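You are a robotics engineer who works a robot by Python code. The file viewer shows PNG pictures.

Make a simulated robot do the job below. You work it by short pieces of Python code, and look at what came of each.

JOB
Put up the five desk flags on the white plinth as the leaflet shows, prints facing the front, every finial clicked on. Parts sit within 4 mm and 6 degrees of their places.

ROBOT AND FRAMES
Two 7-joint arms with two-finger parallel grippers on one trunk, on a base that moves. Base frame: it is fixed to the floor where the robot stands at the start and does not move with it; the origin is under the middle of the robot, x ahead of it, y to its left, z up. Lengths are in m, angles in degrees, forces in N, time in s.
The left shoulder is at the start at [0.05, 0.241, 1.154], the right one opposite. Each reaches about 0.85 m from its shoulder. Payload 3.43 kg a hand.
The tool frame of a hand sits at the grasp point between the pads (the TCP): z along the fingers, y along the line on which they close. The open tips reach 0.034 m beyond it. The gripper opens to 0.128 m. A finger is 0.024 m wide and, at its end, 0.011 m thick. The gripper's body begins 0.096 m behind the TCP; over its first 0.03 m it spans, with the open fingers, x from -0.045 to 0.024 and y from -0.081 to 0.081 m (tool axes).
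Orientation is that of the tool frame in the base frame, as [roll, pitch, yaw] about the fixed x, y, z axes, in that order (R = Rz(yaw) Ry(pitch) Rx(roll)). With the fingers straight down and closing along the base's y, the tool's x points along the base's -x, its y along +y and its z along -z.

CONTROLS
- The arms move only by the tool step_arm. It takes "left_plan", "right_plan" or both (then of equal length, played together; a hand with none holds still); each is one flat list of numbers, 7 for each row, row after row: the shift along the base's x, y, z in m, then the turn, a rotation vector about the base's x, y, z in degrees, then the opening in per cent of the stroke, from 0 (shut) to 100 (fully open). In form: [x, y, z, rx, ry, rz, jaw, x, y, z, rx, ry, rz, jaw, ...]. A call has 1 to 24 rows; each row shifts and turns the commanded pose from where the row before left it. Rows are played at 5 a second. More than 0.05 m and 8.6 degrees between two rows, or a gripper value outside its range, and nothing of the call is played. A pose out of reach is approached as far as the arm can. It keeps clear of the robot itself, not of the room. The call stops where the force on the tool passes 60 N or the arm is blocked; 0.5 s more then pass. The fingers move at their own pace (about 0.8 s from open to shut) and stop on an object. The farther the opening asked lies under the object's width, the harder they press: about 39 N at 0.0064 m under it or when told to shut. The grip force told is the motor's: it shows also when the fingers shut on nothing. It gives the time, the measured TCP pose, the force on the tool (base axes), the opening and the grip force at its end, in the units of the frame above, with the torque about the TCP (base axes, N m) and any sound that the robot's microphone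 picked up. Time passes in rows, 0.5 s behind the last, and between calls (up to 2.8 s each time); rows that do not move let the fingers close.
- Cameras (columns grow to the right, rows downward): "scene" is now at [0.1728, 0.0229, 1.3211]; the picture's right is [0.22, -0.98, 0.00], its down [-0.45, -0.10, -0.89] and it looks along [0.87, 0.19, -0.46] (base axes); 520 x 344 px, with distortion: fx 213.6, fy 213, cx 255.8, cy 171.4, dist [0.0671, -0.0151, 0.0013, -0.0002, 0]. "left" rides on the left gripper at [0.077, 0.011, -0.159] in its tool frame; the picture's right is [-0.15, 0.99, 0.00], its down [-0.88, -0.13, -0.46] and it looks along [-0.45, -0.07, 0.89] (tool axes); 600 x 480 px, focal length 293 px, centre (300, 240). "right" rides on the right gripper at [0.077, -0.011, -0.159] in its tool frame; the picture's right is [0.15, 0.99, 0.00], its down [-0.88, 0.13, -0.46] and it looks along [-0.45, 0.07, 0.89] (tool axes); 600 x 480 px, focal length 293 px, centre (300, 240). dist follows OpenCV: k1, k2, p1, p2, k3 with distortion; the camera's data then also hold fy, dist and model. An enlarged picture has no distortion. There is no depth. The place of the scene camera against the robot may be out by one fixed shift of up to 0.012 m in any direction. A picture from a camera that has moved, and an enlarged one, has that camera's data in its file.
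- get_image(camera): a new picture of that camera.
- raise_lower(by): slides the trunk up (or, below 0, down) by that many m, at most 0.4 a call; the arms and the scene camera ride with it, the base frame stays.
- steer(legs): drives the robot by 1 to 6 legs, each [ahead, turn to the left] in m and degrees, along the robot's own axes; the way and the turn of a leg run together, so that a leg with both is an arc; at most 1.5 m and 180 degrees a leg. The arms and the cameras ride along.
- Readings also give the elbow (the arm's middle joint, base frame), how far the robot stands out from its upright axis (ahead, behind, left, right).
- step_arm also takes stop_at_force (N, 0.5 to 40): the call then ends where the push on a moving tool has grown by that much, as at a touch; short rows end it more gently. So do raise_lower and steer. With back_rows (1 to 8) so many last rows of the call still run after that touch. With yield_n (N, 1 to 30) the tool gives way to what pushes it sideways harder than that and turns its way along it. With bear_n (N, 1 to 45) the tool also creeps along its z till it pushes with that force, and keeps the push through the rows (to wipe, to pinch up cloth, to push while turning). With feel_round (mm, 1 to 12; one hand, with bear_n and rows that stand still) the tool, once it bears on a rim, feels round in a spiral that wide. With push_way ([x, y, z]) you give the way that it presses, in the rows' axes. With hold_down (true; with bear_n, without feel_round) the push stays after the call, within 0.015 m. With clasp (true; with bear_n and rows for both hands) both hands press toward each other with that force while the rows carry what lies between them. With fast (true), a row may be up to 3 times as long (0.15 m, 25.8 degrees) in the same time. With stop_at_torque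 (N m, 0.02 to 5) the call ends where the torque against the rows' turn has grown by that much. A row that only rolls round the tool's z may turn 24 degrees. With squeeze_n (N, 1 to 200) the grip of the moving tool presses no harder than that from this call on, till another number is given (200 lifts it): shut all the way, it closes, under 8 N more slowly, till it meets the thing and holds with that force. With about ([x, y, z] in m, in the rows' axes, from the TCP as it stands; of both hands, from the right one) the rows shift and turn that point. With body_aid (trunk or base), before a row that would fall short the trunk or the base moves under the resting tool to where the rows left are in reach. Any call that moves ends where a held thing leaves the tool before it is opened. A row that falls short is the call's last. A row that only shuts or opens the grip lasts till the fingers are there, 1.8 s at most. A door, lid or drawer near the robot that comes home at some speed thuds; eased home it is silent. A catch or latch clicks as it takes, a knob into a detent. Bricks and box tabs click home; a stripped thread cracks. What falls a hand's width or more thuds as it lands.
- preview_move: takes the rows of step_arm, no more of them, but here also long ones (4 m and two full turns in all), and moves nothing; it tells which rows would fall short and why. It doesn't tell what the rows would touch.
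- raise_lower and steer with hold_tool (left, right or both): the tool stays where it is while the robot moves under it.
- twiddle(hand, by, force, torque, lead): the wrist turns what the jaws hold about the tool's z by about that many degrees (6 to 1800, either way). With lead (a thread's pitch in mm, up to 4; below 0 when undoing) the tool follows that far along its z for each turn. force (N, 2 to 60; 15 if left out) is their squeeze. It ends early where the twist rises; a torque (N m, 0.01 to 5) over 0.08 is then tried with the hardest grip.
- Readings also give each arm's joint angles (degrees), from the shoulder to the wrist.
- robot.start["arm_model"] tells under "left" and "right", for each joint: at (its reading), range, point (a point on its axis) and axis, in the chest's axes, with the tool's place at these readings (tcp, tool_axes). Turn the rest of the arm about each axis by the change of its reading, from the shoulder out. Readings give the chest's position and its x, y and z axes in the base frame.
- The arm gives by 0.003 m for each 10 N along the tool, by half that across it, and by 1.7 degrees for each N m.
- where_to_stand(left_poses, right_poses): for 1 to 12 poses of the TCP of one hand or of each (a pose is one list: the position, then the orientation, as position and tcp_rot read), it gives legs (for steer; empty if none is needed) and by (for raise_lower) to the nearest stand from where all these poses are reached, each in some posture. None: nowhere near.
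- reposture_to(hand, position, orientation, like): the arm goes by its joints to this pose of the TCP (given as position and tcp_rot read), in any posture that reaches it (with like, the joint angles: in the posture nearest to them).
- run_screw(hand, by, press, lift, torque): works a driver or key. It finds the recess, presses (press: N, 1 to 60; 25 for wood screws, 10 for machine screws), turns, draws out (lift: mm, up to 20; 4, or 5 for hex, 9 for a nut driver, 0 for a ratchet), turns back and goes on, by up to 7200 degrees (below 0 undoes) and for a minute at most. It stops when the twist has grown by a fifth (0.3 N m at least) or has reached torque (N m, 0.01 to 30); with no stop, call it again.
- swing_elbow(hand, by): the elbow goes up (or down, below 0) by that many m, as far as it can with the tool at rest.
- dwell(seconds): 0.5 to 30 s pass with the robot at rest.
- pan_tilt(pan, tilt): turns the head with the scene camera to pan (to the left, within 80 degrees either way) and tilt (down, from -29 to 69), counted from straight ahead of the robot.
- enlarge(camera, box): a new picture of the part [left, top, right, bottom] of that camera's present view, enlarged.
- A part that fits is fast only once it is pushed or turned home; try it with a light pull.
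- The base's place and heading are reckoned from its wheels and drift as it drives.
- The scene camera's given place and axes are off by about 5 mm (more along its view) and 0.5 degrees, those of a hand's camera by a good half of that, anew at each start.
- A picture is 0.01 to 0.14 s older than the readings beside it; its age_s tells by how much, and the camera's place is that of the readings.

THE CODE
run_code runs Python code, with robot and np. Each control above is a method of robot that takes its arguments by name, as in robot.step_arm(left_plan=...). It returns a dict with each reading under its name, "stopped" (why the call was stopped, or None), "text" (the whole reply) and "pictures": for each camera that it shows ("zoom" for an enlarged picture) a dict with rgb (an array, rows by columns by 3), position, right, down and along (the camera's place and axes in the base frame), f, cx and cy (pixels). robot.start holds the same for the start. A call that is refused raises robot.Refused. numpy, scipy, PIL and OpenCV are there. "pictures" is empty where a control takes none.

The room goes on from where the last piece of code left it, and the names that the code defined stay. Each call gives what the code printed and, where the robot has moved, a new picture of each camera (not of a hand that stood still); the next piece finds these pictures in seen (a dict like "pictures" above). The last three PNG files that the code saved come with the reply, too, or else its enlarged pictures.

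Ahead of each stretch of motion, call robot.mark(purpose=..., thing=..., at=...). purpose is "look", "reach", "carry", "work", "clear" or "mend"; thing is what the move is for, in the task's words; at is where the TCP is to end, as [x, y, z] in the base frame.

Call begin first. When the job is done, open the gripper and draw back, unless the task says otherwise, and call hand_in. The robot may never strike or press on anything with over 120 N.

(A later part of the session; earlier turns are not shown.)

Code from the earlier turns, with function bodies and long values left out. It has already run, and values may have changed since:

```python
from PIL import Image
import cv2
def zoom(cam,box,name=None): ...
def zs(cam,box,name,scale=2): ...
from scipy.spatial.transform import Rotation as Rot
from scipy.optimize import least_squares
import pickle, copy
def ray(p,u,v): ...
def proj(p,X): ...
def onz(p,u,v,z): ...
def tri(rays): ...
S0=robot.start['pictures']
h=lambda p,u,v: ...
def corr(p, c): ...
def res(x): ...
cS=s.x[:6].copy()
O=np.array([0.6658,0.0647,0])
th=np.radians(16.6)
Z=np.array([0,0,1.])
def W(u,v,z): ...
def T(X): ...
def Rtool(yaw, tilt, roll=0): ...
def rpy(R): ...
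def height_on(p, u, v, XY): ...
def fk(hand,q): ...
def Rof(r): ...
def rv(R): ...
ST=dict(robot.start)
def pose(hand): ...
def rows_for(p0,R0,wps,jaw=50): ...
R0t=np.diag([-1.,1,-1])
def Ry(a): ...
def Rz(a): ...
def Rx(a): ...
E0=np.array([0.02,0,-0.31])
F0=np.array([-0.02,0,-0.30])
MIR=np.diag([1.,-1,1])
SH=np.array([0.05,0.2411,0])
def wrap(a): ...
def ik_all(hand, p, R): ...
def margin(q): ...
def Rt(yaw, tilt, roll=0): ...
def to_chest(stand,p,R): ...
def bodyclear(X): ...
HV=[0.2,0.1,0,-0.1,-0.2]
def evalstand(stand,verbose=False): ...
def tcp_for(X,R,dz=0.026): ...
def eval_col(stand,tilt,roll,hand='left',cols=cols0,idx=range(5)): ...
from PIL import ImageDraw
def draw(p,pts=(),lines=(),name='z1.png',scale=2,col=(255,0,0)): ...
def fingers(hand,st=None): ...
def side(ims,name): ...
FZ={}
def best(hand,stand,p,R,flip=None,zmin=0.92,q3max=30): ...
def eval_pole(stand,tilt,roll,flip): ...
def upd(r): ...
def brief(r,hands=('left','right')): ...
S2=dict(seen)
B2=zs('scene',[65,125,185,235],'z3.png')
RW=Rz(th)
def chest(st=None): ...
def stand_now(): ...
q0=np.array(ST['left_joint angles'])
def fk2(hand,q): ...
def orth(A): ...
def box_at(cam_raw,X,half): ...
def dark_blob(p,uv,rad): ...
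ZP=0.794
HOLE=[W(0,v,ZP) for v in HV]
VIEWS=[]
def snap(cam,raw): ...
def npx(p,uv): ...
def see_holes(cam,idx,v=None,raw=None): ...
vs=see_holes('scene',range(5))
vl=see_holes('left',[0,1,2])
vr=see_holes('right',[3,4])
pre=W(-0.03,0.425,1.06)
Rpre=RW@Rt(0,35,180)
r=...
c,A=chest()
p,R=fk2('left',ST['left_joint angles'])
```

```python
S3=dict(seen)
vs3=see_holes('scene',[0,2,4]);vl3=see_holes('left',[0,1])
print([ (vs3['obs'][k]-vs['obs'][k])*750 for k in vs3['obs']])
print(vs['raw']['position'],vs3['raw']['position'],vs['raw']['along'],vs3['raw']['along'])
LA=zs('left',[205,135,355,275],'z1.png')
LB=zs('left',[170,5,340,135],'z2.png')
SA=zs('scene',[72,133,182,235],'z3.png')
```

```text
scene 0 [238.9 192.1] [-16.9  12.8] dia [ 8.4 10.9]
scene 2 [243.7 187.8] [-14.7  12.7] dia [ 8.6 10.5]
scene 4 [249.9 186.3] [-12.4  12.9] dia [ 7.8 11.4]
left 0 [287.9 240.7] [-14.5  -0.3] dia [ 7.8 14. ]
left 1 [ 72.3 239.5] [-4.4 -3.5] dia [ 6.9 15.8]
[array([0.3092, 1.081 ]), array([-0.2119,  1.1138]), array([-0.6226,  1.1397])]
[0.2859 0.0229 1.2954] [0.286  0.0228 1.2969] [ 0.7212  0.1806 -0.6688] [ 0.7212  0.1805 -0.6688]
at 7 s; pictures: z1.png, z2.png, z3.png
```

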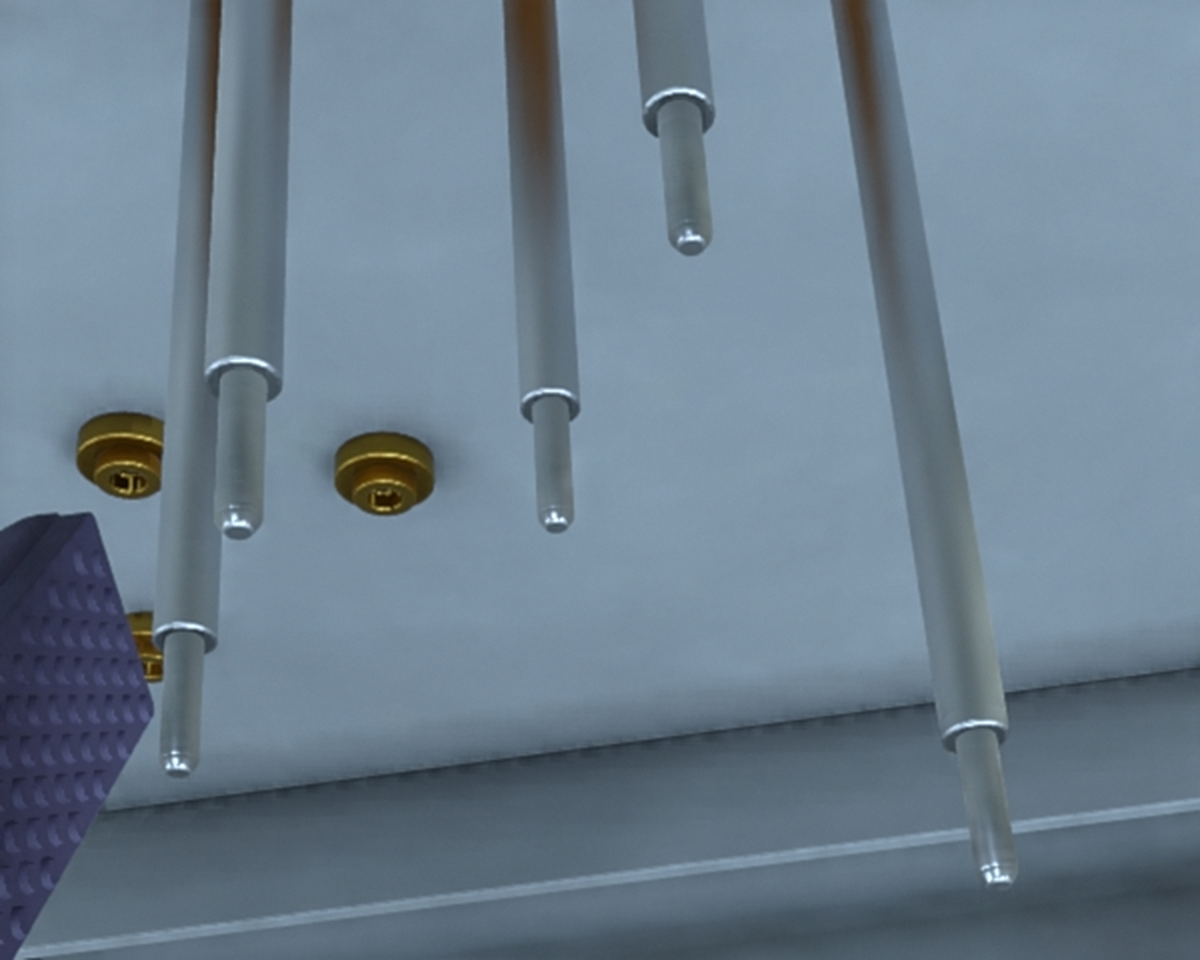

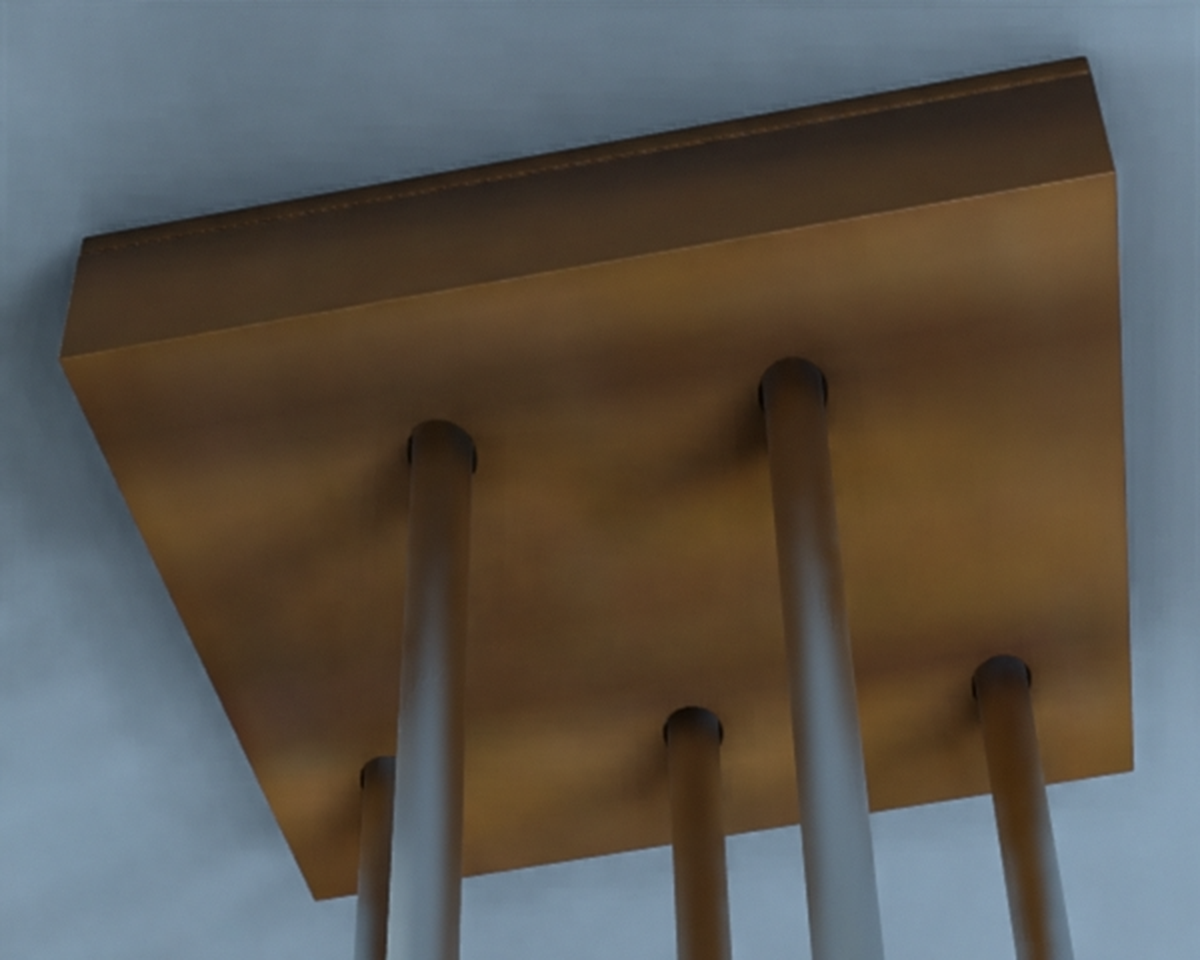

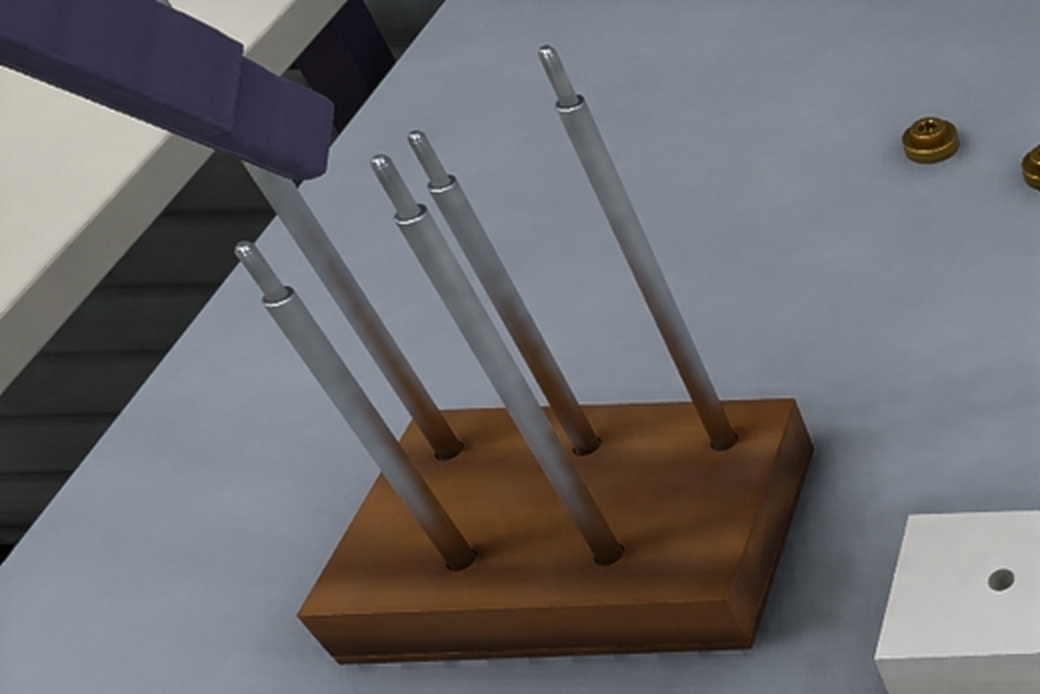

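```python
def add(v,p,d,scale=2):
    for k,uv in d.items(): v['obs'][k]=npx(p,np.array(uv)/scale)
add(vl3,LA,dict(FLs=(679,112),FLt=(691,246),FRs=(243,378),FRt=(237,530),BMs=(550,405),BMt=(556,525),BRs=(185,638),BRt=(177,770),BLs=(975,738),BLt=(997,881)))
add(vl3,LB,dict(bFR=(61,358),bFL=(1115,172),bBR=(316,900),uFR=(84,239),uFL=(1086,56),FRh=(442,455),FLh=(793,392),BMh=(693,733),BLh=(1001,682)))
add(vs3,SA,dict(FLs=(278,296),FLt=(244,247),FRs=(410,213),FRt=(379,160),BMs=(442,183),BMt=(416,135),BRs=(570,103),BRt=(546,49),bFL=(298,615),bFR=(727,599),bBR=(794,399),uFL=(337,663),uFR=(752,646),FLh=(461,560),FRh=(608,555),BLh=(449,451),BMh=(585,446)))
add(vs,B2,dict(FLs=(305,323),FLt=(274,276),BLs=(208,73),BRs=(577,143),BRt=(555,94),bFL=(324,620),bFR=(723,605),bBR=(784,418),uFL=(361,664),uFR=(745,648)))
for v in(vs,vl,vr): v['sp']=np.array(vs['raw']['position']); v['ep']=0
for v in(vs3,vl3): v['sp']=np.array(vs3['raw']['position']); v['ep']=0
FING={'left':[(FZ['left'][0],(389,262),(-1,-1)),(FZ['left'][0],(336,89),(1,-1)),(FZ['left'][1],(186,300),(-1,1)),(FZ['left'][1],(187,110),(1,1))],
      'right':[(FZ['right'][0],(374,287),(-1,-1)),(FZ['right'][0],(372,93),(1,-1)),(FZ['right'][1],(191,276),(-1,1)),(FZ['right'][1],(244,101),(1,1))]}
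FW={'left':0.1277,'right':0.1281}
HE0={'left':np.r_[0.0752,0.0118,-0.159,np.radians([-20.05,-23.33,96.33])],'right':np.r_[0.0752,-0.0112,-0.159,np.radians([-22.36,-19.27,79.92])]}
def rod(r): return cv2.Rodrigues(np.array(r,float))[0]
CAL=dict(left=np.zeros(6),right=np.zeros(6),scene=cS.copy(),fing=np.array([0.0115,0.034,0.0]),pitch=np.array([0.1]),zp=np.array([ZP]))
EP=[dict(T=np.r_[O[0],O[1],th],off=np.array(vs['raw']['position'])-[0.1224,0,1.1538],off0=np.array(vs['raw']['position'])-[0.1224,0,1.1538])]
PTS={}
def he(hand,c=None):
    c=CAL[hand] if c is None else c
    return HE0[hand][:3]+c[:3],rod(HE0[hand][3:])@rod(c[3:])
def b2t(ep,p,R=None):
    x,y,a=ep['T']; A=Rz(a).T; q=A@(np.array(p)-[x,y,0]); return q if R is None else (q,A@R)
def t2b(ep,p,R=None):
    x,y,a=ep['T']; A=Rz(a); q=A@np.array(p)+[x,y,0]; return q if R is None else (q,A@R)
def tool_t(v,hand,ep=None,d=None):
    ep=ep or EP[v['ep']]; A=orth(np.array(v['st']['chest axes']).T)
    if ('fk',hand) not in v: v[('fk',hand)]=fk2(hand,v['st'][hand+'_joint angles'])
    p,R=v[('fk',hand)]; p,R=b2t(ep,v['sp']-ep['off']+A@p,A@R)
    d=v.get('d') if d is None else d
    if d is not None and v['cam']==hand: p=p+d[:3]; R=rod(d[3:])@R
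    return p,R
def cam_t(v,cal=None,ep=None,d=None):
    cal=cal or CAL; ep=ep or EP[v['ep']]
    if v['cam']=='scene':
        r=v['raw']; A=orth(np.array([r['right'],r['down'],r['along']]).T); c=cal['scene']
        p,R=b2t(ep,r['position']+A@c[:3],A@rod(c[3:]))
        d=v.get('d') if d is None else d
        if d is not None: p=p+d[:3]; R=rod(d[3:])@R
        return p,R
    p,R=tool_t(v,v['cam'],ep,d); t,Q=he(v['cam'],cal[v['cam']]); return p+R@t,R@Q
def pn(cam,X):
    d=(np.array(X)-cam[0])@cam[1]; return d[...,:2]/d[...,2:3]
def rayn(cam,n):
    d=cam[1]@np.r_[n,1]; return cam[0],d/np.linalg.norm(d)
def known(k,cal):
    if k[0]=='h' and k[1:].isdigit(): return np.array([0,(2-int(k[1]))*cal['pitch'][0],cal['zp'][0]])
def bundle(views=None,fix=(),verbose=True):
    views=[v for v in (views or VIEWS) if v['obs'] and 'ep' in v]
    cnt={}
    for v in views:
        for k in v['obs']: cnt[k]=cnt.get(k,0)+1
    names=[k for k in cnt if known(k,CAL) is None and cnt[k]>1]
    for k in names:
        if k not in PTS: PTS[k]=tri([rayn(cam_t(v),v['obs'][k]) for v in views if k in v['obs']])[0]
    eps=sorted({v['ep'] for v in views}); keys=['left','right','scene','fing','pitch','zp']
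    x0=np.concatenate([CAL[k] for k in keys]+[np.r_[EP[e]['T'],EP[e]['off']] for e in eps]+[v.get('d',np.zeros(6)) for v in views]+[PTS[k] for k in names])
    def un(x):
        i=0;cal={}
        for k in keys: n=len(CAL[k]);cal[k]=x[i:i+n];i+=n
        E={}
        for e in eps: E[e]=dict(T=x[i:i+3],off=x[i+3:i+6]);i+=6
        D=x[i:i+6*len(views)].reshape(-1,6);i+=6*len(views)
        return cal,E,D,dict(zip(names,x[i:].reshape(-1,3)))
    def f(x,show=False):
        cal,E,D,Pp=un(x);r=[]
        for hd in('left','right'):
            r+=[cal[hd][:3]/0.002,cal[hd][3:]/np.radians(.25)];cam=he(hd,cal[hd]);a,zt_,dy=cal['fing']
            for p,uv,(sx,sy) in FING[hd]: r.append((pn(cam,[sx*a,sy*(FW[hd]/2+dy),zt_])-npx(p,uv))/0.0012)
        r+=[(cal['fing']-[0.012,0.034,0])/[0.001,0.0004,0.0005],cal['scene'][:3]/0.008,cal['scene'][3:]/np.radians(.5),(cal['pitch']-0.1)/0.001]
        for e in eps: r.append((E[e]['off']-EP[e]['off0'])/0.001)
        for v,d in zip(views,D):
            s=0.25 if v['cam']=='scene' else 1
            r+=[d[:3]/(0.0004*s),d[3:]/np.radians(0.06*s)];cam=cam_t(v,cal,E[v['ep']],d);rr=[]
            for k,n in v['obs'].items():
                X=known(k,cal); sg=0.0004
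                if X is None: X=Pp.get(k); sg=0.0008
                if X is not None: rr.append((pn(cam,X)-n)/sg)
            r+=rr
            if show and rr: print(v['cam'],v['st']['t'],'rms',np.sqrt(np.mean(np.square(rr))).round(2),'d',(d[:3]*1000).round(1),np.degrees(d[3:]).round(2))
        return np.concatenate(r)
    s=least_squares(f,x0,x_scale=0.001,loss='soft_l1',f_scale=2.0,max_nfev=25)
    cal,E,D,Pp=un(s.x)
    if verbose: f(s.x,True)
    for k in keys: CAL[k]=cal[k].copy()
    for e in eps: EP[e].update(T=E[e]['T'].copy(),off=E[e]['off'].copy())
    for v,d in zip(views,D): v['d']=d.copy()
    PTS.update({k:x.copy() for k,x in Pp.items()})
    print('cost',round(s.cost,1))
    for k in('left','right','scene'): print(k,(CAL[k][:3]*1000).round(1),np.degrees(CAL[k][3:]).round(2))
    print(CAL['fing'],CAL['pitch'],CAL['zp'],[(EP[e]['T'],(EP[e]['off']-EP[e]['off0']).round(4)) for e in eps])
bundle()
for k in sorted(PTS):print(k,PTS[k])
```

```text
scene 4.3 rms 0.38 d [-0. -0.  0.] [ 0. -0. -0.]
left 4.3 rms 0.8 d [-0.2 -0.5  0.4] [-0.08  0.   -0.15]
right 4.3 rms 3.51 d [ 0.3  0.1 -0.1] [-0.04 -0.01 -0.03]
scene 6.6 rms 0.58 d [ 0.  0. -0.] [-0.  0.  0.]
left 6.6 rms 0.34 d [-0.1  0.4 -0.2] [0.05 0.01 0.04]
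cost 72.8
left [ 1.4  3.3 -0.4] [-0.17 -0.72  0.24]
right [ 2.9 11.8  3.2] [-0.  -2.4  0. ]
scene [12.9 -1.8  2.8] [-0.24  0.52  0.4 ]
[0.0116 0.0338 0.0006] [0.1012] [0.7843] [(array([0.6672, 0.0538, 0.2787]), array([ 0.0001, -0.0001, -0.    ]))]
BLh [0.0825 0.4635 0.7842]
BLs [0.0819 0.4638 1.011 ]
BMh [0.0818 0.402  0.7854]
BMs [0.0824 0.4021 0.9383]
BMt [0.0829 0.402  0.9619]
BRs [0.0825 0.3404 0.9744]
BRt [0.0825 0.3402 0.9983]
FLh [0.0206 0.4328 0.7843]
FLs [0.0205 0.4331 0.9383]
FLt [0.021  0.433  0.9621]
FRh [0.0205 0.3712 0.7848]
FRs [0.0202 0.3715 0.9745]
FRt [0.0205 0.3714 0.9983]
bBR [0.1078 0.3149 0.7841]
bFL [-0.0038  0.4893  0.7827]
bFR [-0.0042  0.3148  0.7831]
uFL [-0.0047  0.4889  0.7487]
uFR [-0.0041  0.3148  0.7479]
at 7 s; pictures: none, as the robot has not moved
```

```python
del vr['obs']['h4']
for k in('left','right'):CAL[k]=np.zeros(6)
# the right hand has not moved, only the trunk by 1.5 mm
vr3=see_holes('right',[2,3]);vr3['sp']=vs3['sp'];vr3['ep']=0
bundle()
for k in sorted(PTS):print(k,PTS[k])
```

```text
right 2 [538.4 239.6] [ 1.8 -1.6] dia [ 6.9 12.3]
right 3 [311.6 239.8] [ 9.3 -1.8] dia [ 7.2 11.7]
scene 4.3 rms 0.35 d [ 0. -0.  0.] [ 0. -0. -0.]
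left 4.3 rms 0.1 d [ 0.2 -0.   0.1] [-0.01 -0.03  0.01]
right 4.3 rms 0.29 d [ 0.1 -0.1  0. ] [-0.02 -0.   -0.02]
scene 6.6 rms 0.57 d [ 0.  0. -0.] [-0.  0.  0.]
left 6.6 rms 0.33 d [-0.3  0.  -0.3] [ 0.01  0.03 -0.03]
right 6.6 rms 1.53 d [ 0.1  0.1 -0.1] [-0.   -0.    0.02]
cost 24.4
left [ 1.2  0.9 -0.2] [-0.06 -0.11  0.11]
right [1.1 1.9 2.9] [0.17 0.14 0.2 ]
scene [ 6.5 -3.2 14.2] [-0.37  0.03  0.15]
[0.0116 0.0339 0.0006] [0.0982] [0.7917] [(array([0.6622, 0.0656, 0.286 ]), array([ 0.0001, -0.0001,  0.0016]))]
BLh [0.0798 0.4507 0.7918]
BLs [0.0798 0.4504 1.0125]
BMh [0.0792 0.3908 0.7929]
BMs [0.0801 0.3905 0.9417]
BMt [0.0806 0.3903 0.9647]
BRs [0.0803 0.3304 0.9767]
BRt [0.0803 0.3301 0.9999]
FLh [0.0196 0.4207 0.792 ]
FLs [0.0198 0.4206 0.9418]
FLt [0.0203 0.4204 0.9649]
FRh [0.0196 0.3607 0.7925]
FRs [0.0196 0.3605 0.9769]
FRt [0.02   0.3603 1.0001]
bBR [0.1047 0.3061 0.7915]
bFL [-0.0042  0.4756  0.7906]
bFR [-0.0043  0.3058  0.7907]
uFL [-0.0052  0.4752  0.7576]
uFR [-0.0043  0.3059  0.7565]
at 7 s; pictures: 078_zoom.png, 079_zoom.png
```

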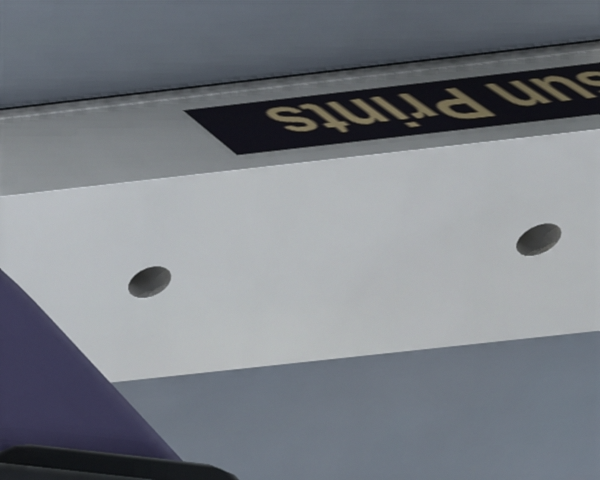

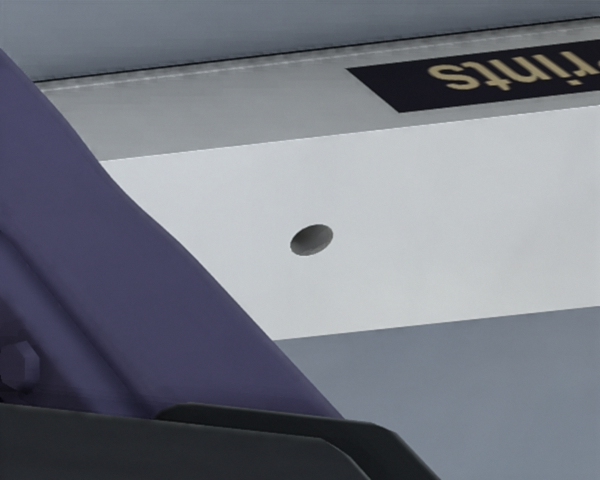

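```python
from scipy.spatial.transform import Slerp
from scipy.interpolate import PchipInterpolator, CubicSpline
CUR={'ep':0}; RAW={}
def refresh(r=None):
    if r is not None: upd(r)
    pics=(r or {}).get('pictures') or {}
    RAW.clear(); RAW.update(pics)
    if 'scene' not in RAW: RAW['scene']=robot.get_image(camera='scene')['pictures']['scene']
    CUR['sp']=np.array(RAW['scene']['position']); CUR['views']={}
def view(cam):
    if cam not in CUR['views']:
        if cam not in RAW: RAW[cam]=robot.get_image(camera=cam)['pictures'][cam]
        v=snap(cam,RAW[cam]); v['sp']=CUR['sp']; v['ep']=CUR['ep']; CUR['views'][cam]=v
    return CUR['views'][cam]
def now(hand):
    v=CUR['views'].get(hand) or dict(cam=None,st=ST.copy(),sp=CUR['sp'],ep=CUR['ep'])
    return tool_t(v,hand)
JAW={'left':100.,'right':100.}
def path_rows(hand,wps,jaw=None,vmax=0.04,wmax=7.0,start=None,rnd=0.025,acc=0.014,vend=None):
    """wps: (p,R[,jaw]) in the table frame; rounded corners, eased speed. jaw of a waypoint holds on the way to it."""
    p0,R0=start or now(hand); Ps=[p0]+[np.array(w[0],float) for w in wps]; Rs=[R0]+[w[1] for w in wps]
    js=[]; j=JAW[hand] if jaw is None else jaw
    for w in wps:
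        if len(w)>2 and w[2] is not None: j=w[2]
        js.append(j)
    n=len(wps); seg=[max(np.linalg.norm(Ps[i+1]-Ps[i]),np.degrees(np.linalg.norm(rv(Rs[i+1]@Rs[i].T)))*vmax/wmax,1e-6) for i in range(n)]
    s=np.r_[0,np.cumsum(seg)]; L=s[-1]; sl=Slerp(s,Rot.from_matrix(Rs)); Pa=np.array(Ps)
    lin=lambda x:np.array([np.interp(x,s,Pa[:,k]) for k in range(3)])
    def pos(x):
        for i in range(1,n):
            r_=min(rnd,seg[i-1]*0.45,seg[i]*0.45)
            if abs(x-s[i])<r_:
                t=(x-s[i]+r_)/(2*r_); return (1-t)**2*lin(s[i]-r_)+2*t*(1-t)*Pa[i]+t*t*lin(s[i]+r_)
        return lin(x)
    ve=vend or acc*0.6
    for N in range(1,200):
        sp=np.minimum(vmax,np.minimum(acc*(np.arange(N)+1),ve+acc*0.75*np.arange(N)[::-1]))
        if sp.sum()>=L: break
    xs=np.minimum(np.cumsum(sp*L/sp.sum()),L); rows=[]; A=Rz(EP[CUR['ep']]['T'][2]); pp,Rp=p0,R0; xp=0
    for x in xs:
        p=pos(x);R=sl(x).as_matrix(); k=min(max(np.searchsorted(s,(x+xp)/2)-1,0),n-1)
        rows.append(list(A@(p-pp))+list(np.degrees(A@rv(R@Rp.T)))+[js[k]]); pp,Rp,xp=p,R,x
    return rows
flat=lambda rows:[float(x) for r in rows for x in r]
def preview(hand,wps):
    p,R=now(hand);A=Rz(EP[CUR['ep']]['T'][2]);rows=[]
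    for w in wps: rows.append(list(A@(np.array(w[0])-p))+list(np.degrees(A@rv(w[1]@R.T)))+[50]);p,R=np.array(w[0]),w[1]
    return robot.preview_move(**{hand+'_plan':flat(rows)})['text']
def report(r,hand):
    p,R=now(hand);A=Rz(EP[CUR['ep']]['T'][2]).T
    skip=('text','pictures','t','stopped','chest axes','stands out','head pan, tilt','trunk travel left (down, up)','robot x, y, heading','chest position')
    extra={k:v for k,v in r.items() if k not in skip and not any(k==h+'_'+x for h in('left','right') for x in('position','tcp_rot','ft_force','ft_torque','grip_width','finger_force','joint angles','elbow'))}
    print('t',r.get('t'),'stop:',r.get('stopped'),extra or '','\n  p',p,'F',(A@r[hand+'_ft_force']).round(1),'M',(A@r[hand+'_ft_torque']).round(2),'w',r[hand+'_grip_width'],r[hand+'_finger_force'],'q',r[hand+'_joint angles'],'zc',round(CUR['sp'][2]-EP[CUR['ep']]['off'][2],4))
def play(hand,rows,**kw):
    for i in range(0,len(rows),24):
        r=robot.step_arm(**{hand+'_plan':flat(rows[i:i+24])},**kw); JAW[hand]=rows[min(i+23,len(rows)-1)][6]
        refresh(r); report(r,hand)
        if r.get('stopped'): break
    return r
def go(hand,wps,**kw):
    pk={k:kw.pop(k) for k in list(kw) if k in('jaw','vmax','wmax','rnd','acc','vend')}
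    rows=path_rows(hand,wps,**pk); r=play(hand,rows,**kw); p,R=now(hand)
    print('  rows',len(rows),'err mm',((p-wps[-1][0])*1000).round(1),'deg',np.degrees(rv(R@wps[-1][1].T)).round(2)); return r
def mark(purpose,thing,p): robot.mark(purpose=purpose,thing=thing,at=[round(float(x),4) for x in t2b(EP[CUR['ep']],p)])
still=lambda jaw,n=1:[[0,0,0,0,0,0,jaw] for _ in range(n)]
refresh(); CUR['views']['left']=vl3
print(now('left'))
PIT=0.098;ZP=0.792;HV=[2*PIT,PIT,0,-PIT,-2*PIT]
Rg=Rt(0,35,180)
G={k:np.r_[PTS[k+'s'][:2],0.915] for k in('FL','FR','BL','BM','BR')}
up=np.array([0,0,0.05])
print(preview('left',[(G['FL']-0.06*Rg[:,2],Rg),(G['FL'],Rg),(G['FL']+up,Rg),(G['FL']+up+[-0.06,-0.03,0],Rg),((-0.02,0.1,0.965),Rt(-10,35,180)),((0,HV[4],0.965),Rt(-40,35,180)),((0,HV[4],0.915),Rt(-40,35,180))]))
```

```text
(array([-0.0293,  0.4234,  1.0579]), array([[-0.8196, -0.0059,  0.5729],
       [-0.0034,  1.    ,  0.0054],
       [-0.5729,  0.0025, -0.8196]]))
every row is in reach
at 7 s; pictures: scene
```

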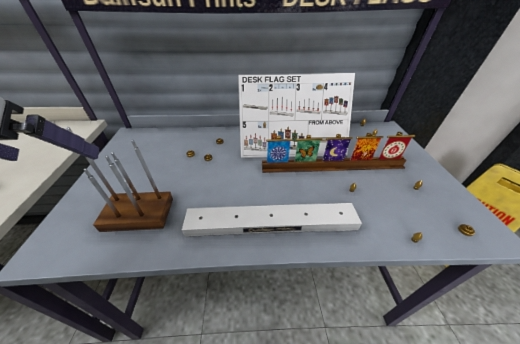

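```python
mark('reach','short pole',G['FL'])
r=go('left',[((-0.032,0.4206,0.99),Rg,22),(G['FL']-0.055*Rg[:,2],Rg,22)],vmax=0.02,acc=0.008)
def zt(cam,X,half=50):
    v=view(cam); c=cam_t(v); n=pn(c,X); raw=v['raw']; A=np.array([raw['right'],raw['down'],raw['along']]).T
    p=zoom(cam,box_at(raw,raw['position']+A@np.r_[n,1],half)); p['v']=v; return p
def px(p,X): return pn(cam_t(p['v']),X)*p['f']+[p['cx'],p['cy']]
def rayp(p,uv,scale=1): return rayn(cam_t(p['v']),npx(p,np.array(uv)/scale))
def ov(p,pts=(),lines=(),name=None,scale=1,dots=()):
    im=Image.fromarray(p['rgb'])
    if scale!=1: im=im.resize((int(im.width*scale),int(im.height*scale)),Image.LANCZOS)
    d=ImageDraw.Draw(im)
    for X in pts:
        u,v=px(p,X)*scale-0.5; d.line([u-6,v,u+6,v],fill=(0,255,0)); d.line([u,v-6,u,v+6],fill=(0,255,0))
    for L in lines: d.line([tuple(x) for x in px(p,np.array(L))*scale-0.5],fill=(255,0,0))
    for X in dots:
        u,v=px(p,X)*scale-0.5; d.point([u,v],fill=(255,0,255))
    if name: im.save(name)
    return im
def ring(C,r,a=Z,n=33):
    e1=np.cross(a,[0,1.,0]);e1/=np.linalg.norm(e1);e2=np.cross(a,e1);t=np.linspace(0,2*np.pi,n)
    return np.array(C)+r*(np.cos(t)[:,None]*e1+np.sin(t)[:,None]*e2)
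def fing(hand):
    p,R=now(hand);w=ST[hand+'_grip_width']/2+CAL['fing'][2];a=CAL['fing'][0]
    return [[p+R@np.array(x) for x in[(a,s*w,-0.03),(a,s*w,0.034),(-a,s*w,0.034),(-a,s*w,-0.03)]] for s in(-1,1)]
a=zt('left',PTS['FLs'],60);b=zt('left',PTS['FLh'],60)
side([ov(a,[PTS['FLs'],PTS['FLt'],G['FL']],fing('left')+[ring(PTS['FLs'],0.005)]),ov(b,[PTS['FLh']],[ring(PTS['FLh'],0.006)])],'z1.png')
```

```text
t 8.5 stop: None {"left joints allow a turn about the tool's z of": [30.0, -340.0]} 
  p [-0.0117  0.4204  0.958 ] F [0.1 0.6 0. ] M [0.02 0.   0.03] w 0.0282 0.0 q [-15.9, 61.3, 33.2, 129.4, -125.0, 89.9, -145.4] zc 1.1524
  rows 8 err mm [-0.  -0.2 -2. ] deg [-0.36  0.11 -0.18]
at 9 s; pictures: scene, left, z1.png
```

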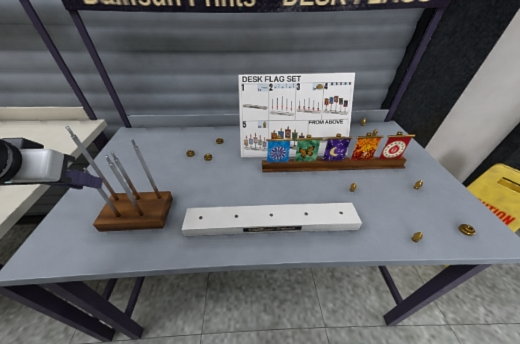

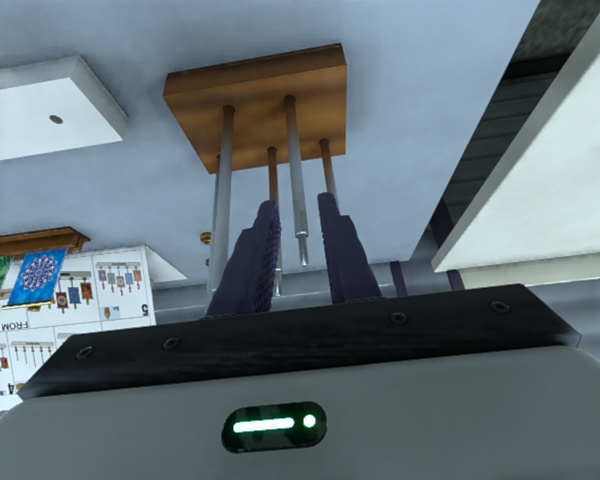

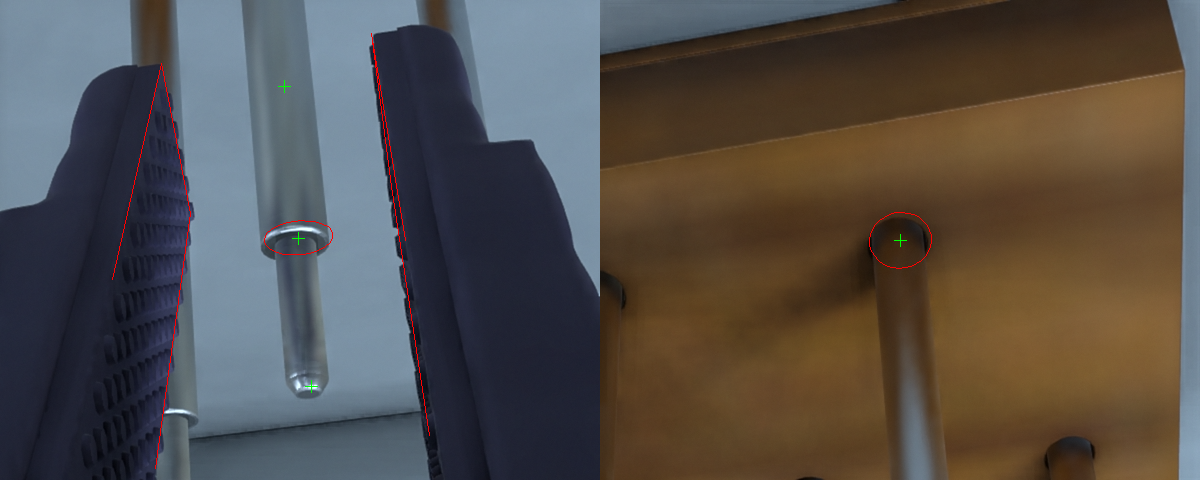

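```python
v=view('left');add(v,a,dict(FLs=(295,242),FLt=(307,392)),1);add(v,b,dict(FLh=(299,244)),1)
HOLE=[t2b(EP[0],known('h%d'%i,CAL)) for i in range(5)]
see_holes('left',[0],v,RAW['left'])
bundle(verbose=False);print(v['d'],PTS['FLs'],PTS['FLh'],now('left')[0])
G['FL']=np.r_[PTS['FLs'][:2],0.915]
rows=path_rows('left',[(G['FL'],Rg,22)],vmax=0.02,acc=0.01)+still(22,1)+still(0,1)
r=play('left',rows);print(now('left')[0]-G['FL'],np.degrees(rv(now('left')[1]@Rg.T)))
a=zt('left',PTS['FLs'],60);b=zt('left',PTS['FLh'],60)
side([ov(a,[PTS['FLs'],PTS['FLt'],G['FL']],fing('left')),ov(b,[PTS['FLh']],[ring(PTS['FLh'],0.006)])],'z1.png')
```

```text
left 0 [301.7 261.1] [ 0.2 21.3] dia [ 6.7 14.3]
cost 20.1
left [ 1.5  1.1 -0.6] [-0.11 -0.15  0.07]
right [1.5 1.6 2.4] [0.09 0.22 0.18]
scene [ 6.  -3.7 12.2] [-0.25  0.05  0.13]
[0.0116 0.0338 0.0007] [0.0981] [0.7949] [(array([0.6616, 0.0656, 0.2864]), array([ 0.0002, -0.    , -0.0001]))]
[ 0.0002  0.0003 -0.0001 -0.0001 -0.0001  0.0004] [0.0197 0.4201 0.9445] [0.0197 0.4201 0.795 ] [-0.0109  0.4204  0.9596]
t 10.6 stop: None {'left_mean force': [0.2, 0.16, 0.02], 'right_mean force': [0.14, 0.01, -0.01], "left joints allow a turn about the tool's z of": [40.0, -360.0]} 
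  p [0.0211 0.4204 0.9182] F [-0.4 -0.4 -0.4] M [-0.01  0.01 -0.01] w 0.0089 38.8 q [-13.4, 63.1, 21.7, 122.6, -130.3, 80.6, -144.5] zc 1.1541
[0.0014 0.0003 0.0032] [ 0.2351 -0.1073 -0.069 ]
at 11 s; pictures: scene, left, z1.png
```

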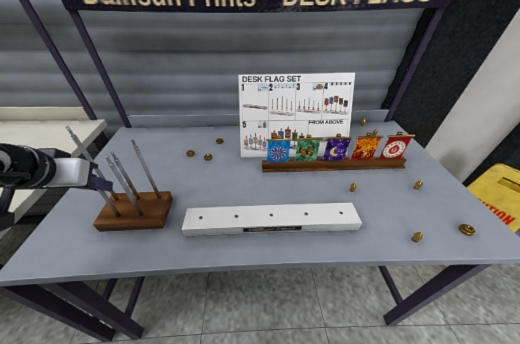

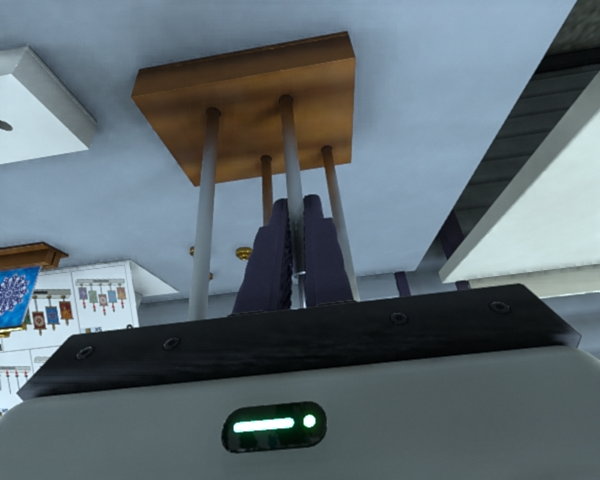

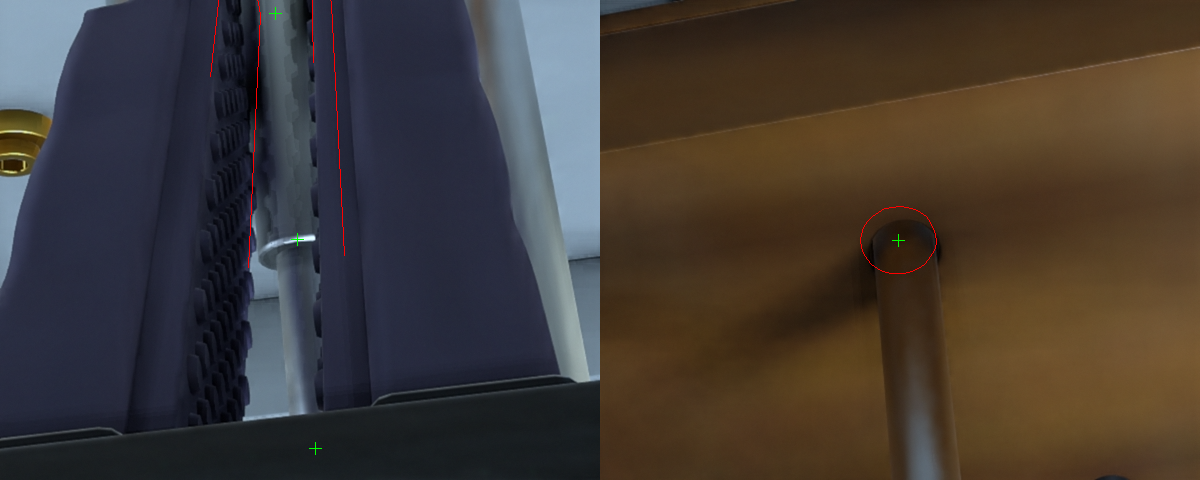

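```python
v=see_holes('scene',[0,2,4],view('scene'),RAW['scene'])
for w in [x for x in VIEWS if x['cam']=='scene' and 'h2' in x['obs']]:
    print(w['st']['t'],w['raw']['position'],w['st']['chest position'],w['st']['chest axes'],[(w['obs'][k]*750).round(2) for k in('h0','h2','h4')])
for w in [x for x in VIEWS if x['cam']=='left' and 'ep' in x]:
    c=cam_t(w,d=np.zeros(6)); print(w['st']['t'],(b2t(EP[0],w['raw']['position'])-c[0]),w['sp'],w['st']['chest position'])
print(r['text'])
Image.fromarray(np.zeros((4,4,3),np.uint8)).save('z1.png')
```

```text
scene 0 [238.4 184.1] [-21.    5.5] dia [ 8.5 10.8]
scene 2 [250.1 180.3] [-11.4   4.2] dia [ 8.6 10.3]
scene 4 [262.9 178.3] [-2.2  2.4] dia [ 7.8 11.4]
4.3 [0.2859 0.0229 1.2954] [0.1223, 0.0005, 1.1532] [[1.0, -0.0002, 0.0], [0.0002, 1.0, 0.0], [0.0, 0.0, 1.0]] [array([-191.9 ,  161.63]), array([ 54.26, 152.66]), array([295.5 , 143.89])]
6.6 [0.286  0.0228 1.2969] [0.1227, -0.0005, 1.156] [[1.0, -0.0002, 0.0], [0.0002, 1.0, 0.0], [0.0, 0.0, 1.0]] [array([-191.59,  162.71]), array([ 54.05, 153.78]), array([294.88, 145.03])]
10.6 [0.286  0.0229 1.2956] [0.1242, -0.0001, 1.1543] [[1.0, -0.0002, 0.0], [0.0002, 1.0, 0.0], [0.0, 0.0, 1.0]] [array([-191.86,  161.64]), array([ 54.2 , 152.85]), array([295.53, 143.94])]
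4.3 [ 0.0023 -0.0012 -0.0017] [0.2859 0.0229 1.2954] [0.1223, 0.0005, 1.1532]
6.6 [ 0.0029 -0.0025 -0.0016] [0.286  0.0228 1.2969] [0.1227, -0.0005, 1.156]
8.5 [ 0.0026 -0.0017  0.0001] [0.286  0.0228 1.2956] [0.1242, -0.0001, 1.1543]
10.6 [ 0.0031 -0.0017 -0.0018] [0.286  0.0229 1.2956] [0.1242, -0.0001, 1.1543]
t: 10.6
left_position: [0.5637, 0.474, 0.9174]
left_tcp_rot: [179.7, 34.9, -163.7]
left_ft_force: [-0.3, -0.5, -0.4]
left_mean force: [0.2, 0.16, 0.02]
left_ft_torque: [-0.01, 0.01, -0.01]
left_grip_width: 0.0089
left_finger_force: 38.8
left_joint angles: [-13.4, 63.1, 21.7, 122.6, -130.3, 80.6, -144.5]
left_elbow: [0.1583, 0.5204, 1.02]
right_position: [0.5098, -0.4195, 1.0013]
right_tcp_rot: [-180.0, -0.1, 180.0]
right_ft_force: [0.5, -0.3, 0.6]
right_mean force: [0.14, 0.01, -0.01]
right_ft_torque: [0.0, -0.01, -0.01]
right_grip_width: 0.1281
right_finger_force: 0.0
right_joint angles: [-15.4, 117.3, 12.8, 108.3, 114.0, -78.2, 22.5]
right_elbow: [0.2304, -0.5116, 1.2871]
left joints allow a turn about the tool's z of: [40.0, -360.0]
trunk travel left (down, up): [-0.325, 0.076]
robot x, y, heading: [0.1203, -0.0009, -0.3]
stands out: [0.472, 0.28, 0.59, 0.586]
chest position: [0.1242, -0.0001, 1.1543]
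chest axes: [[1.0, -0.0002, 0.0], [0.0002, 1.0, 0.0], [0.0, 0.0, 1.0]]
head pan, tilt: [14.1, 42.0]
at 11 s; pictures: none, as the robot has not moved
```

```python
g=robot.get_image(camera='left');print({k:v for k,v in g.items() if k!='pictures'});print({k:v for k,v in g['pictures']['left'].items() if k!='rgb'})
print({k:v for k,v in r['pictures']['left'].items() if k!='rgb'} if r['pictures'] else 'no pics with step')
print({k:v for k,v in seen['left'].items() if k!='rgb'} if 'left' in seen else None)
print([x for x in dir(robot) if not x.startswith('_')])
Image.fromarray(np.zeros((4,4,3),np.uint8)).save('z1.png')
```

```text
{'stopped': None, 'text': 'taken', 'taken': ''}
{'position': array([0.4146, 0.4426, 1.0029]), 'right': array([-0.1636,  0.9826,  0.0872]), 'down': array([0.4795, 0.002 , 0.8775]), 'along': array([ 0.8622,  0.1854, -0.4715]), 'f': 293.3, 'cx': 300.0, 'cy': 240.0, 'age_s': 0.038}
no pics with step
{'position': array([0.4146, 0.4426, 1.0029]), 'right': array([-0.1636,  0.9826,  0.0872]), 'down': array([0.4795, 0.002 , 0.8775]), 'along': array([ 0.8622,  0.1854, -0.4715]), 'f': 293.3, 'cx': 300.0, 'cy': 240.0, 'age_s': 0.038}
['Refused', 'start']
at 11 s; pictures: none, as the robot has not moved
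```

```python
import inspect
def bundle(views=None,verbose=True,fixcal=False):
    views=[v for v in (views or VIEWS) if v['obs'] and 'ep' in v]
    cnt={}
    for v in views:
        for k in v['obs']: cnt[k]=cnt.get(k,0)+1
    names=[k for k in cnt if known(k,CAL) is None and cnt[k]>1]
    for k in names:
        if k not in PTS: PTS[k]=tri([rayn(cam_t(v),v['obs'][k]) for v in views if k in v['obs']])[0]
    eps=sorted({v['ep'] for v in views}); keys=['left','right','scene','fing','pitch','zp']
    x0=np.concatenate([CAL[k] for k in keys]+[np.r_[EP[e]['T'],EP[e]['off']] for e in eps]+[v.get('d',np.zeros(6)) for v in views]+[PTS[k] for k in names])
    def un(x):
        i=0;cal={}
        for k in keys: n=len(CAL[k]);cal[k]=x[i:i+n];i+=n
        E={}
        for e in eps: E[e]=dict(T=x[i:i+3],off=x[i+3:i+6]);i+=6
        D=x[i:i+6*len(views)].reshape(-1,6);i+=6*len(views)
        return cal,E,D,dict(zip(names,x[i:].reshape(-1,3)))
    ng=sum(len(CAL[k]) for k in keys)+6*len(eps)
    def f(x,show=False,sp=None):
        cal,E,D,Pp=un(x);r=[]
        for hd in('left','right'):
            r+=[cal[hd][:3]/0.002,cal[hd][3:]/np.radians(.25)];cam=he(hd,cal[hd]);a,zt_,dy=cal['fing']
            for p,uv,(sx,sy) in FING[hd]: r.append((pn(cam,[sx*a,sy*(FW[hd]/2+dy),zt_])-npx(p,uv))/0.0012)
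        r+=[(cal['fing']-[0.012,0.034,0])/[0.001,0.0004,0.0005],cal['scene'][:3]/0.008,cal['scene'][3:]/np.radians(.5),(cal['pitch']-0.098)/0.0002]
        for e in eps: r.append((E[e]['off']-EP[e]['off0'])/EP[e].get('sig',0.001))
        if sp is not None: sp+=[[] for _ in range(sum(len(a) for a in r))]
        for iv,(v,d) in enumerate(zip(views,D)):
            s=0.25 if v['cam']=='scene' else v.get('sig',1)
            r+=[d[:3]/(0.0003*s),d[3:]/np.radians(0.05*s)];cam=cam_t(v,cal,E[v['ep']],d);rr=[]
            vi=list(range(ng+6*iv,ng+6*iv+6))
            if sp is not None: sp+=[vi]*6
            for k,n in v['obs'].items():
                X=known(k,cal); sg=0.0004; pi=[]
                if X is None:
                    X=Pp.get(k); sg=0.0008
                    if X is not None and sp is not None: j=ng+6*len(views)+3*names.index(k); pi=[j,j+1,j+2]
                if X is not None:
                    rr.append((pn(cam,X)-n)/sg)
                    if sp is not None: sp+=[vi+pi]*2
            r+=rr
            if show and rr: print(v['cam'],v['st']['t'],'rms',np.sqrt(np.mean(np.square(rr))).round(2),'d',(d[:3]*1000).round(1),np.degrees(d[3:]).round(2))
        return np.concatenate(r)
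    sp=[];f(x0,sp=sp);M=np.zeros((len(sp),len(x0)),bool)
    for i,cs in enumerate(sp): M[i,cs]=True
    def jac(x):
        r0=f(x);J=np.zeros((len(r0),len(x)));e=1e-6
        for j in range(ng): y=x.copy();y[j]+=e;J[:,j]=(f(y)-r0)/e
        for cols in [np.arange(ng+k,ng+6*len(views),6) for k in range(6)]+[np.arange(ng+6*len(views)+k,len(x),3) for k in range(3)]:
            y=x.copy();y[cols]+=e;J[:,cols]=M[:,cols]*((f(y)-r0)/e)[:,None]
        return J
    s=least_squares(f,x0,jac,x_scale=0.001,loss='soft_l1',f_scale=2.0,max_nfev=30)
    cal,E,D,Pp=un(s.x)
    if verbose: f(s.x,True)
    for k in keys: CAL[k]=cal[k].copy()
    for e in eps: EP[e].update(T=E[e]['T'].copy(),off=E[e]['off'].copy())
    for v,d in zip(views,D): v['d']=d.copy()
    PTS.update({k:x.copy() for k,x in Pp.items()})
    print('cost',round(s.cost,1),*[(k,(CAL[k][:3]*1000).round(1),np.degrees(CAL[k][3:]).round(2)) for k in('left','right','scene')])
    print(CAL['fing'],CAL['pitch'],CAL['zp'],[(EP[e]['T'],(EP[e]['off']-EP[e]['off0']).round(4)) for e in eps[-1:]])
for w in VIEWS:
    if w['cam']=='left' and w['st']['t']==8.5: w['sig']=6
LB2=zoom('left',[125,20,365,200]);LB2['v']=view('left')
ov(LB2,[PTS[k] for k in('bFR','bFL','bBR','uFR','uFL','FRh','FLh','BMh','BLh')],name='z1.png',scale=2)
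```

```text
at 11 s; pictures: z1.png
```

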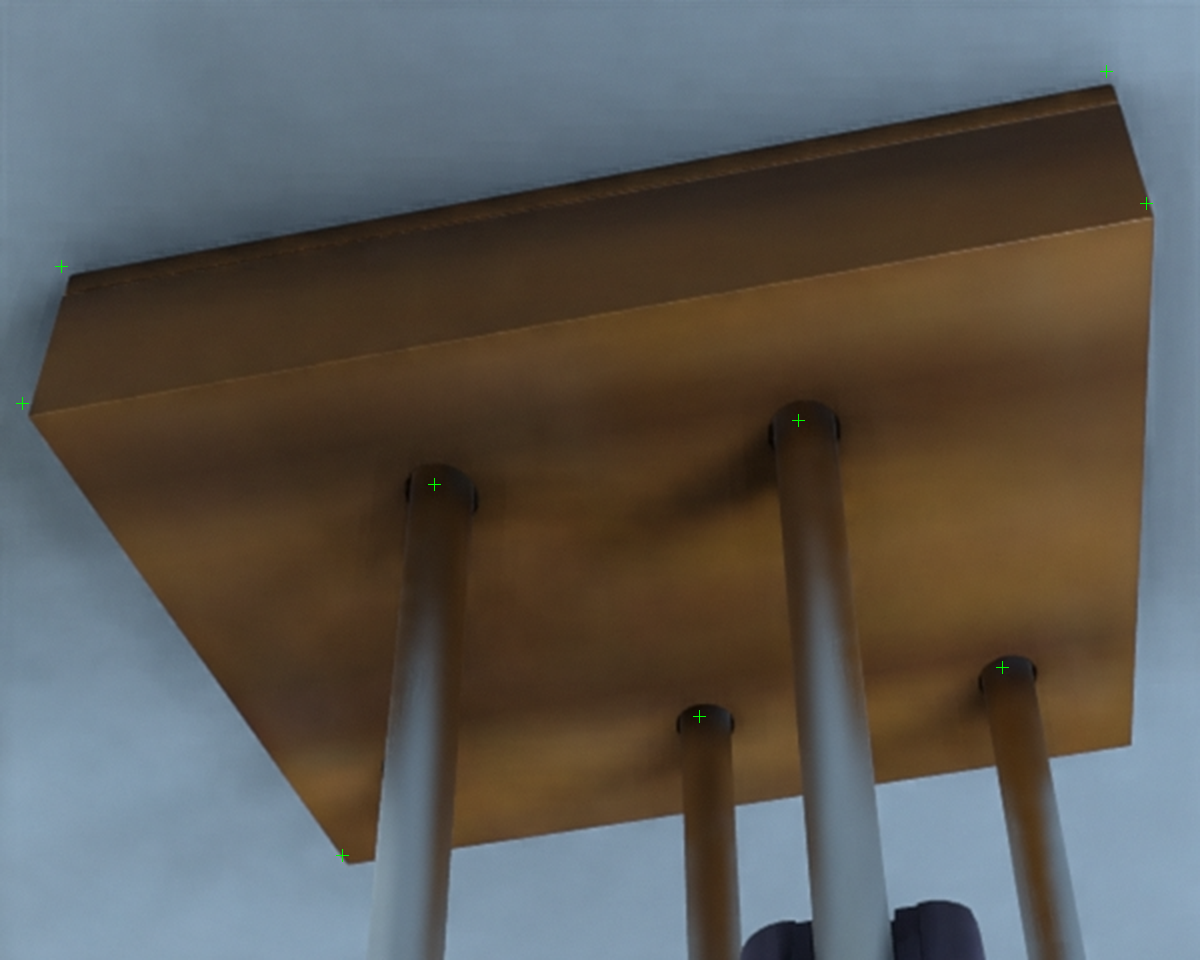

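```python
add(view('left'),LB2,dict(bFR=(29,415),bFL=(1153,216),bBR=(348,865),uFR=(70,276),uFL=(1112,85),FRh=(441,495),FLh=(805,433),BMh=(706,724),BLh=(1008,678)))
bundle()
for k in sorted(PTS):print(k,PTS[k])
print(now('left'))
```

```text
scene 4.3 rms 0.42 d [ 0. -0.  0.] [-0. -0. -0.]
left 4.3 rms 0.15 d [ 0.1  0.1 -0. ] [ 0.01 -0.01  0.01]
right 4.3 rms 0.11 d [ 0.1 -0.1  0. ] [-0.   -0.01 -0.02]
scene 6.6 rms 0.6 d [-0.  0. -0.] [-0.  0.  0.]
left 6.6 rms 0.38 d [0.  0.1 0.3] [ 0.   -0.02 -0.03]
right 6.6 rms 0.24 d [-0.   0.1  0. ] [ 0.01 -0.    0.02]
left 8.5 rms 0.17 d [1.2 0.6 0.3] [-0.02  0.01 -0.  ]
left 10.6 rms 0.33 d [-0.2 -0.2 -0.4] [-0.01  0.02  0.01]
scene 10.6 rms 0.22 d [-0.  0. -0.] [0. 0. 0.]
cost 24.8 ('left', array([ 2.5,  0.7, -1.2]), array([-0.29, -0.03,  0.08])) ('right', array([2.4, 1.5, 1.8]), array([-0.08,  0.21,  0.19])) ('scene', array([ 6.5, -2.1, 11.8]), array([ 0.03, -0.05,  0.11]))
[0.0117 0.0338 0.001 ] [0.098] [0.7957] [(array([0.6624, 0.0664, 0.2873]), array([ 0.0002, -0.0001, -0.0001]))]
BLh [0.0793 0.4499 0.7969]
BLs [0.0779 0.4496 1.0166]
BMh [0.079  0.3902 0.7972]
BMs [0.0788 0.3899 0.946 ]
BMt [0.0792 0.3897 0.9689]
BRs [0.0789 0.3299 0.9808]
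BRt [0.0788 0.3297 1.004 ]
FLh [0.0195 0.42   0.7964]
FLs [0.0187 0.4199 0.9457]
FLt [0.019  0.4197 0.9689]
FRh [0.0194 0.3601 0.7967]
FRs [0.0184 0.36   0.9808]
FRt [0.0186 0.3598 1.0039]
bBR [0.1042 0.3056 0.7966]
bFL [-0.0044  0.4747  0.7948]
bFR [-0.0045  0.3053  0.795 ]
uFL [-0.0052  0.4742  0.762 ]
uFR [-0.0042  0.3055  0.7605]
(array([0.0202, 0.4197, 0.9178]), array([[-0.8183,  0.0019,  0.5748],
       [ 0.0038,  1.    ,  0.0021],
       [-0.5748,  0.0039, -0.8183]]))
at 11 s; pictures: none, as the robot has not moved
```

```python
def go(hand,wps,tail=1,**kw):
    pk={k:kw.pop(k) for k in list(kw) if k in('jaw','vmax','wmax','rnd','acc','vend')}
    rows=path_rows(hand,wps,**pk); rows+=still(rows[-1][6],tail); r=play(hand,rows,**kw); p,R=now(hand)
    print('  rows',len(rows),'err mm',((p-wps[-1][0])*1000).round(1),'deg',np.degrees(rv(R@wps[-1][1].T)).round(2)); return r
ZP=float(CAL['zp'][0])
p,R=now('left');grip=dict(R=R.copy(),p=p.copy(),ax=R.T@Z,sh=R.T@(PTS['FLs']-p))
R5=Rz(np.radians(-40))@R
mark('carry','short pole',(0,HV[4],0.918))
r=go('left',[(p+[0,0,0.06],R),((-0.045,0.40,p[2]+0.06),R),((-0.04,0.28,p[2]+0.06),R),((0,HV[4],p[2]+0.05),R5)],rnd=0.018,vmax=0.045,acc=0.012)
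X=known('h4',CAL)
a=zt('left',X+[0,0,0.01],50);b=zt('scene',X+[0,0,0.01],43)
p,R=now('left');bot=p+R@(grip['sh']-0.18*grip['ax'])
side([ov(a,[X,bot]),ov(b,[X,bot])],'z1.png')
```

```text
t 15.7 stop: None {"left joints allow a turn about the tool's z of": [40.0, -140.0]} 
  p [-0.0004 -0.1945  0.9679] F [-0.   0.3 -1. ] M [ 0.01 -0.01  0.02] w 0.0089 39.2 q [77.9, -3.5, -71.8, 70.8, -133.5, 78.8, -134.1] zc 1.156
  rows 21 err mm [-0.4  1.5  0.1] deg [-0.02 -0.13 -0.09]
at 16 s; pictures: scene, left, z1.png
```

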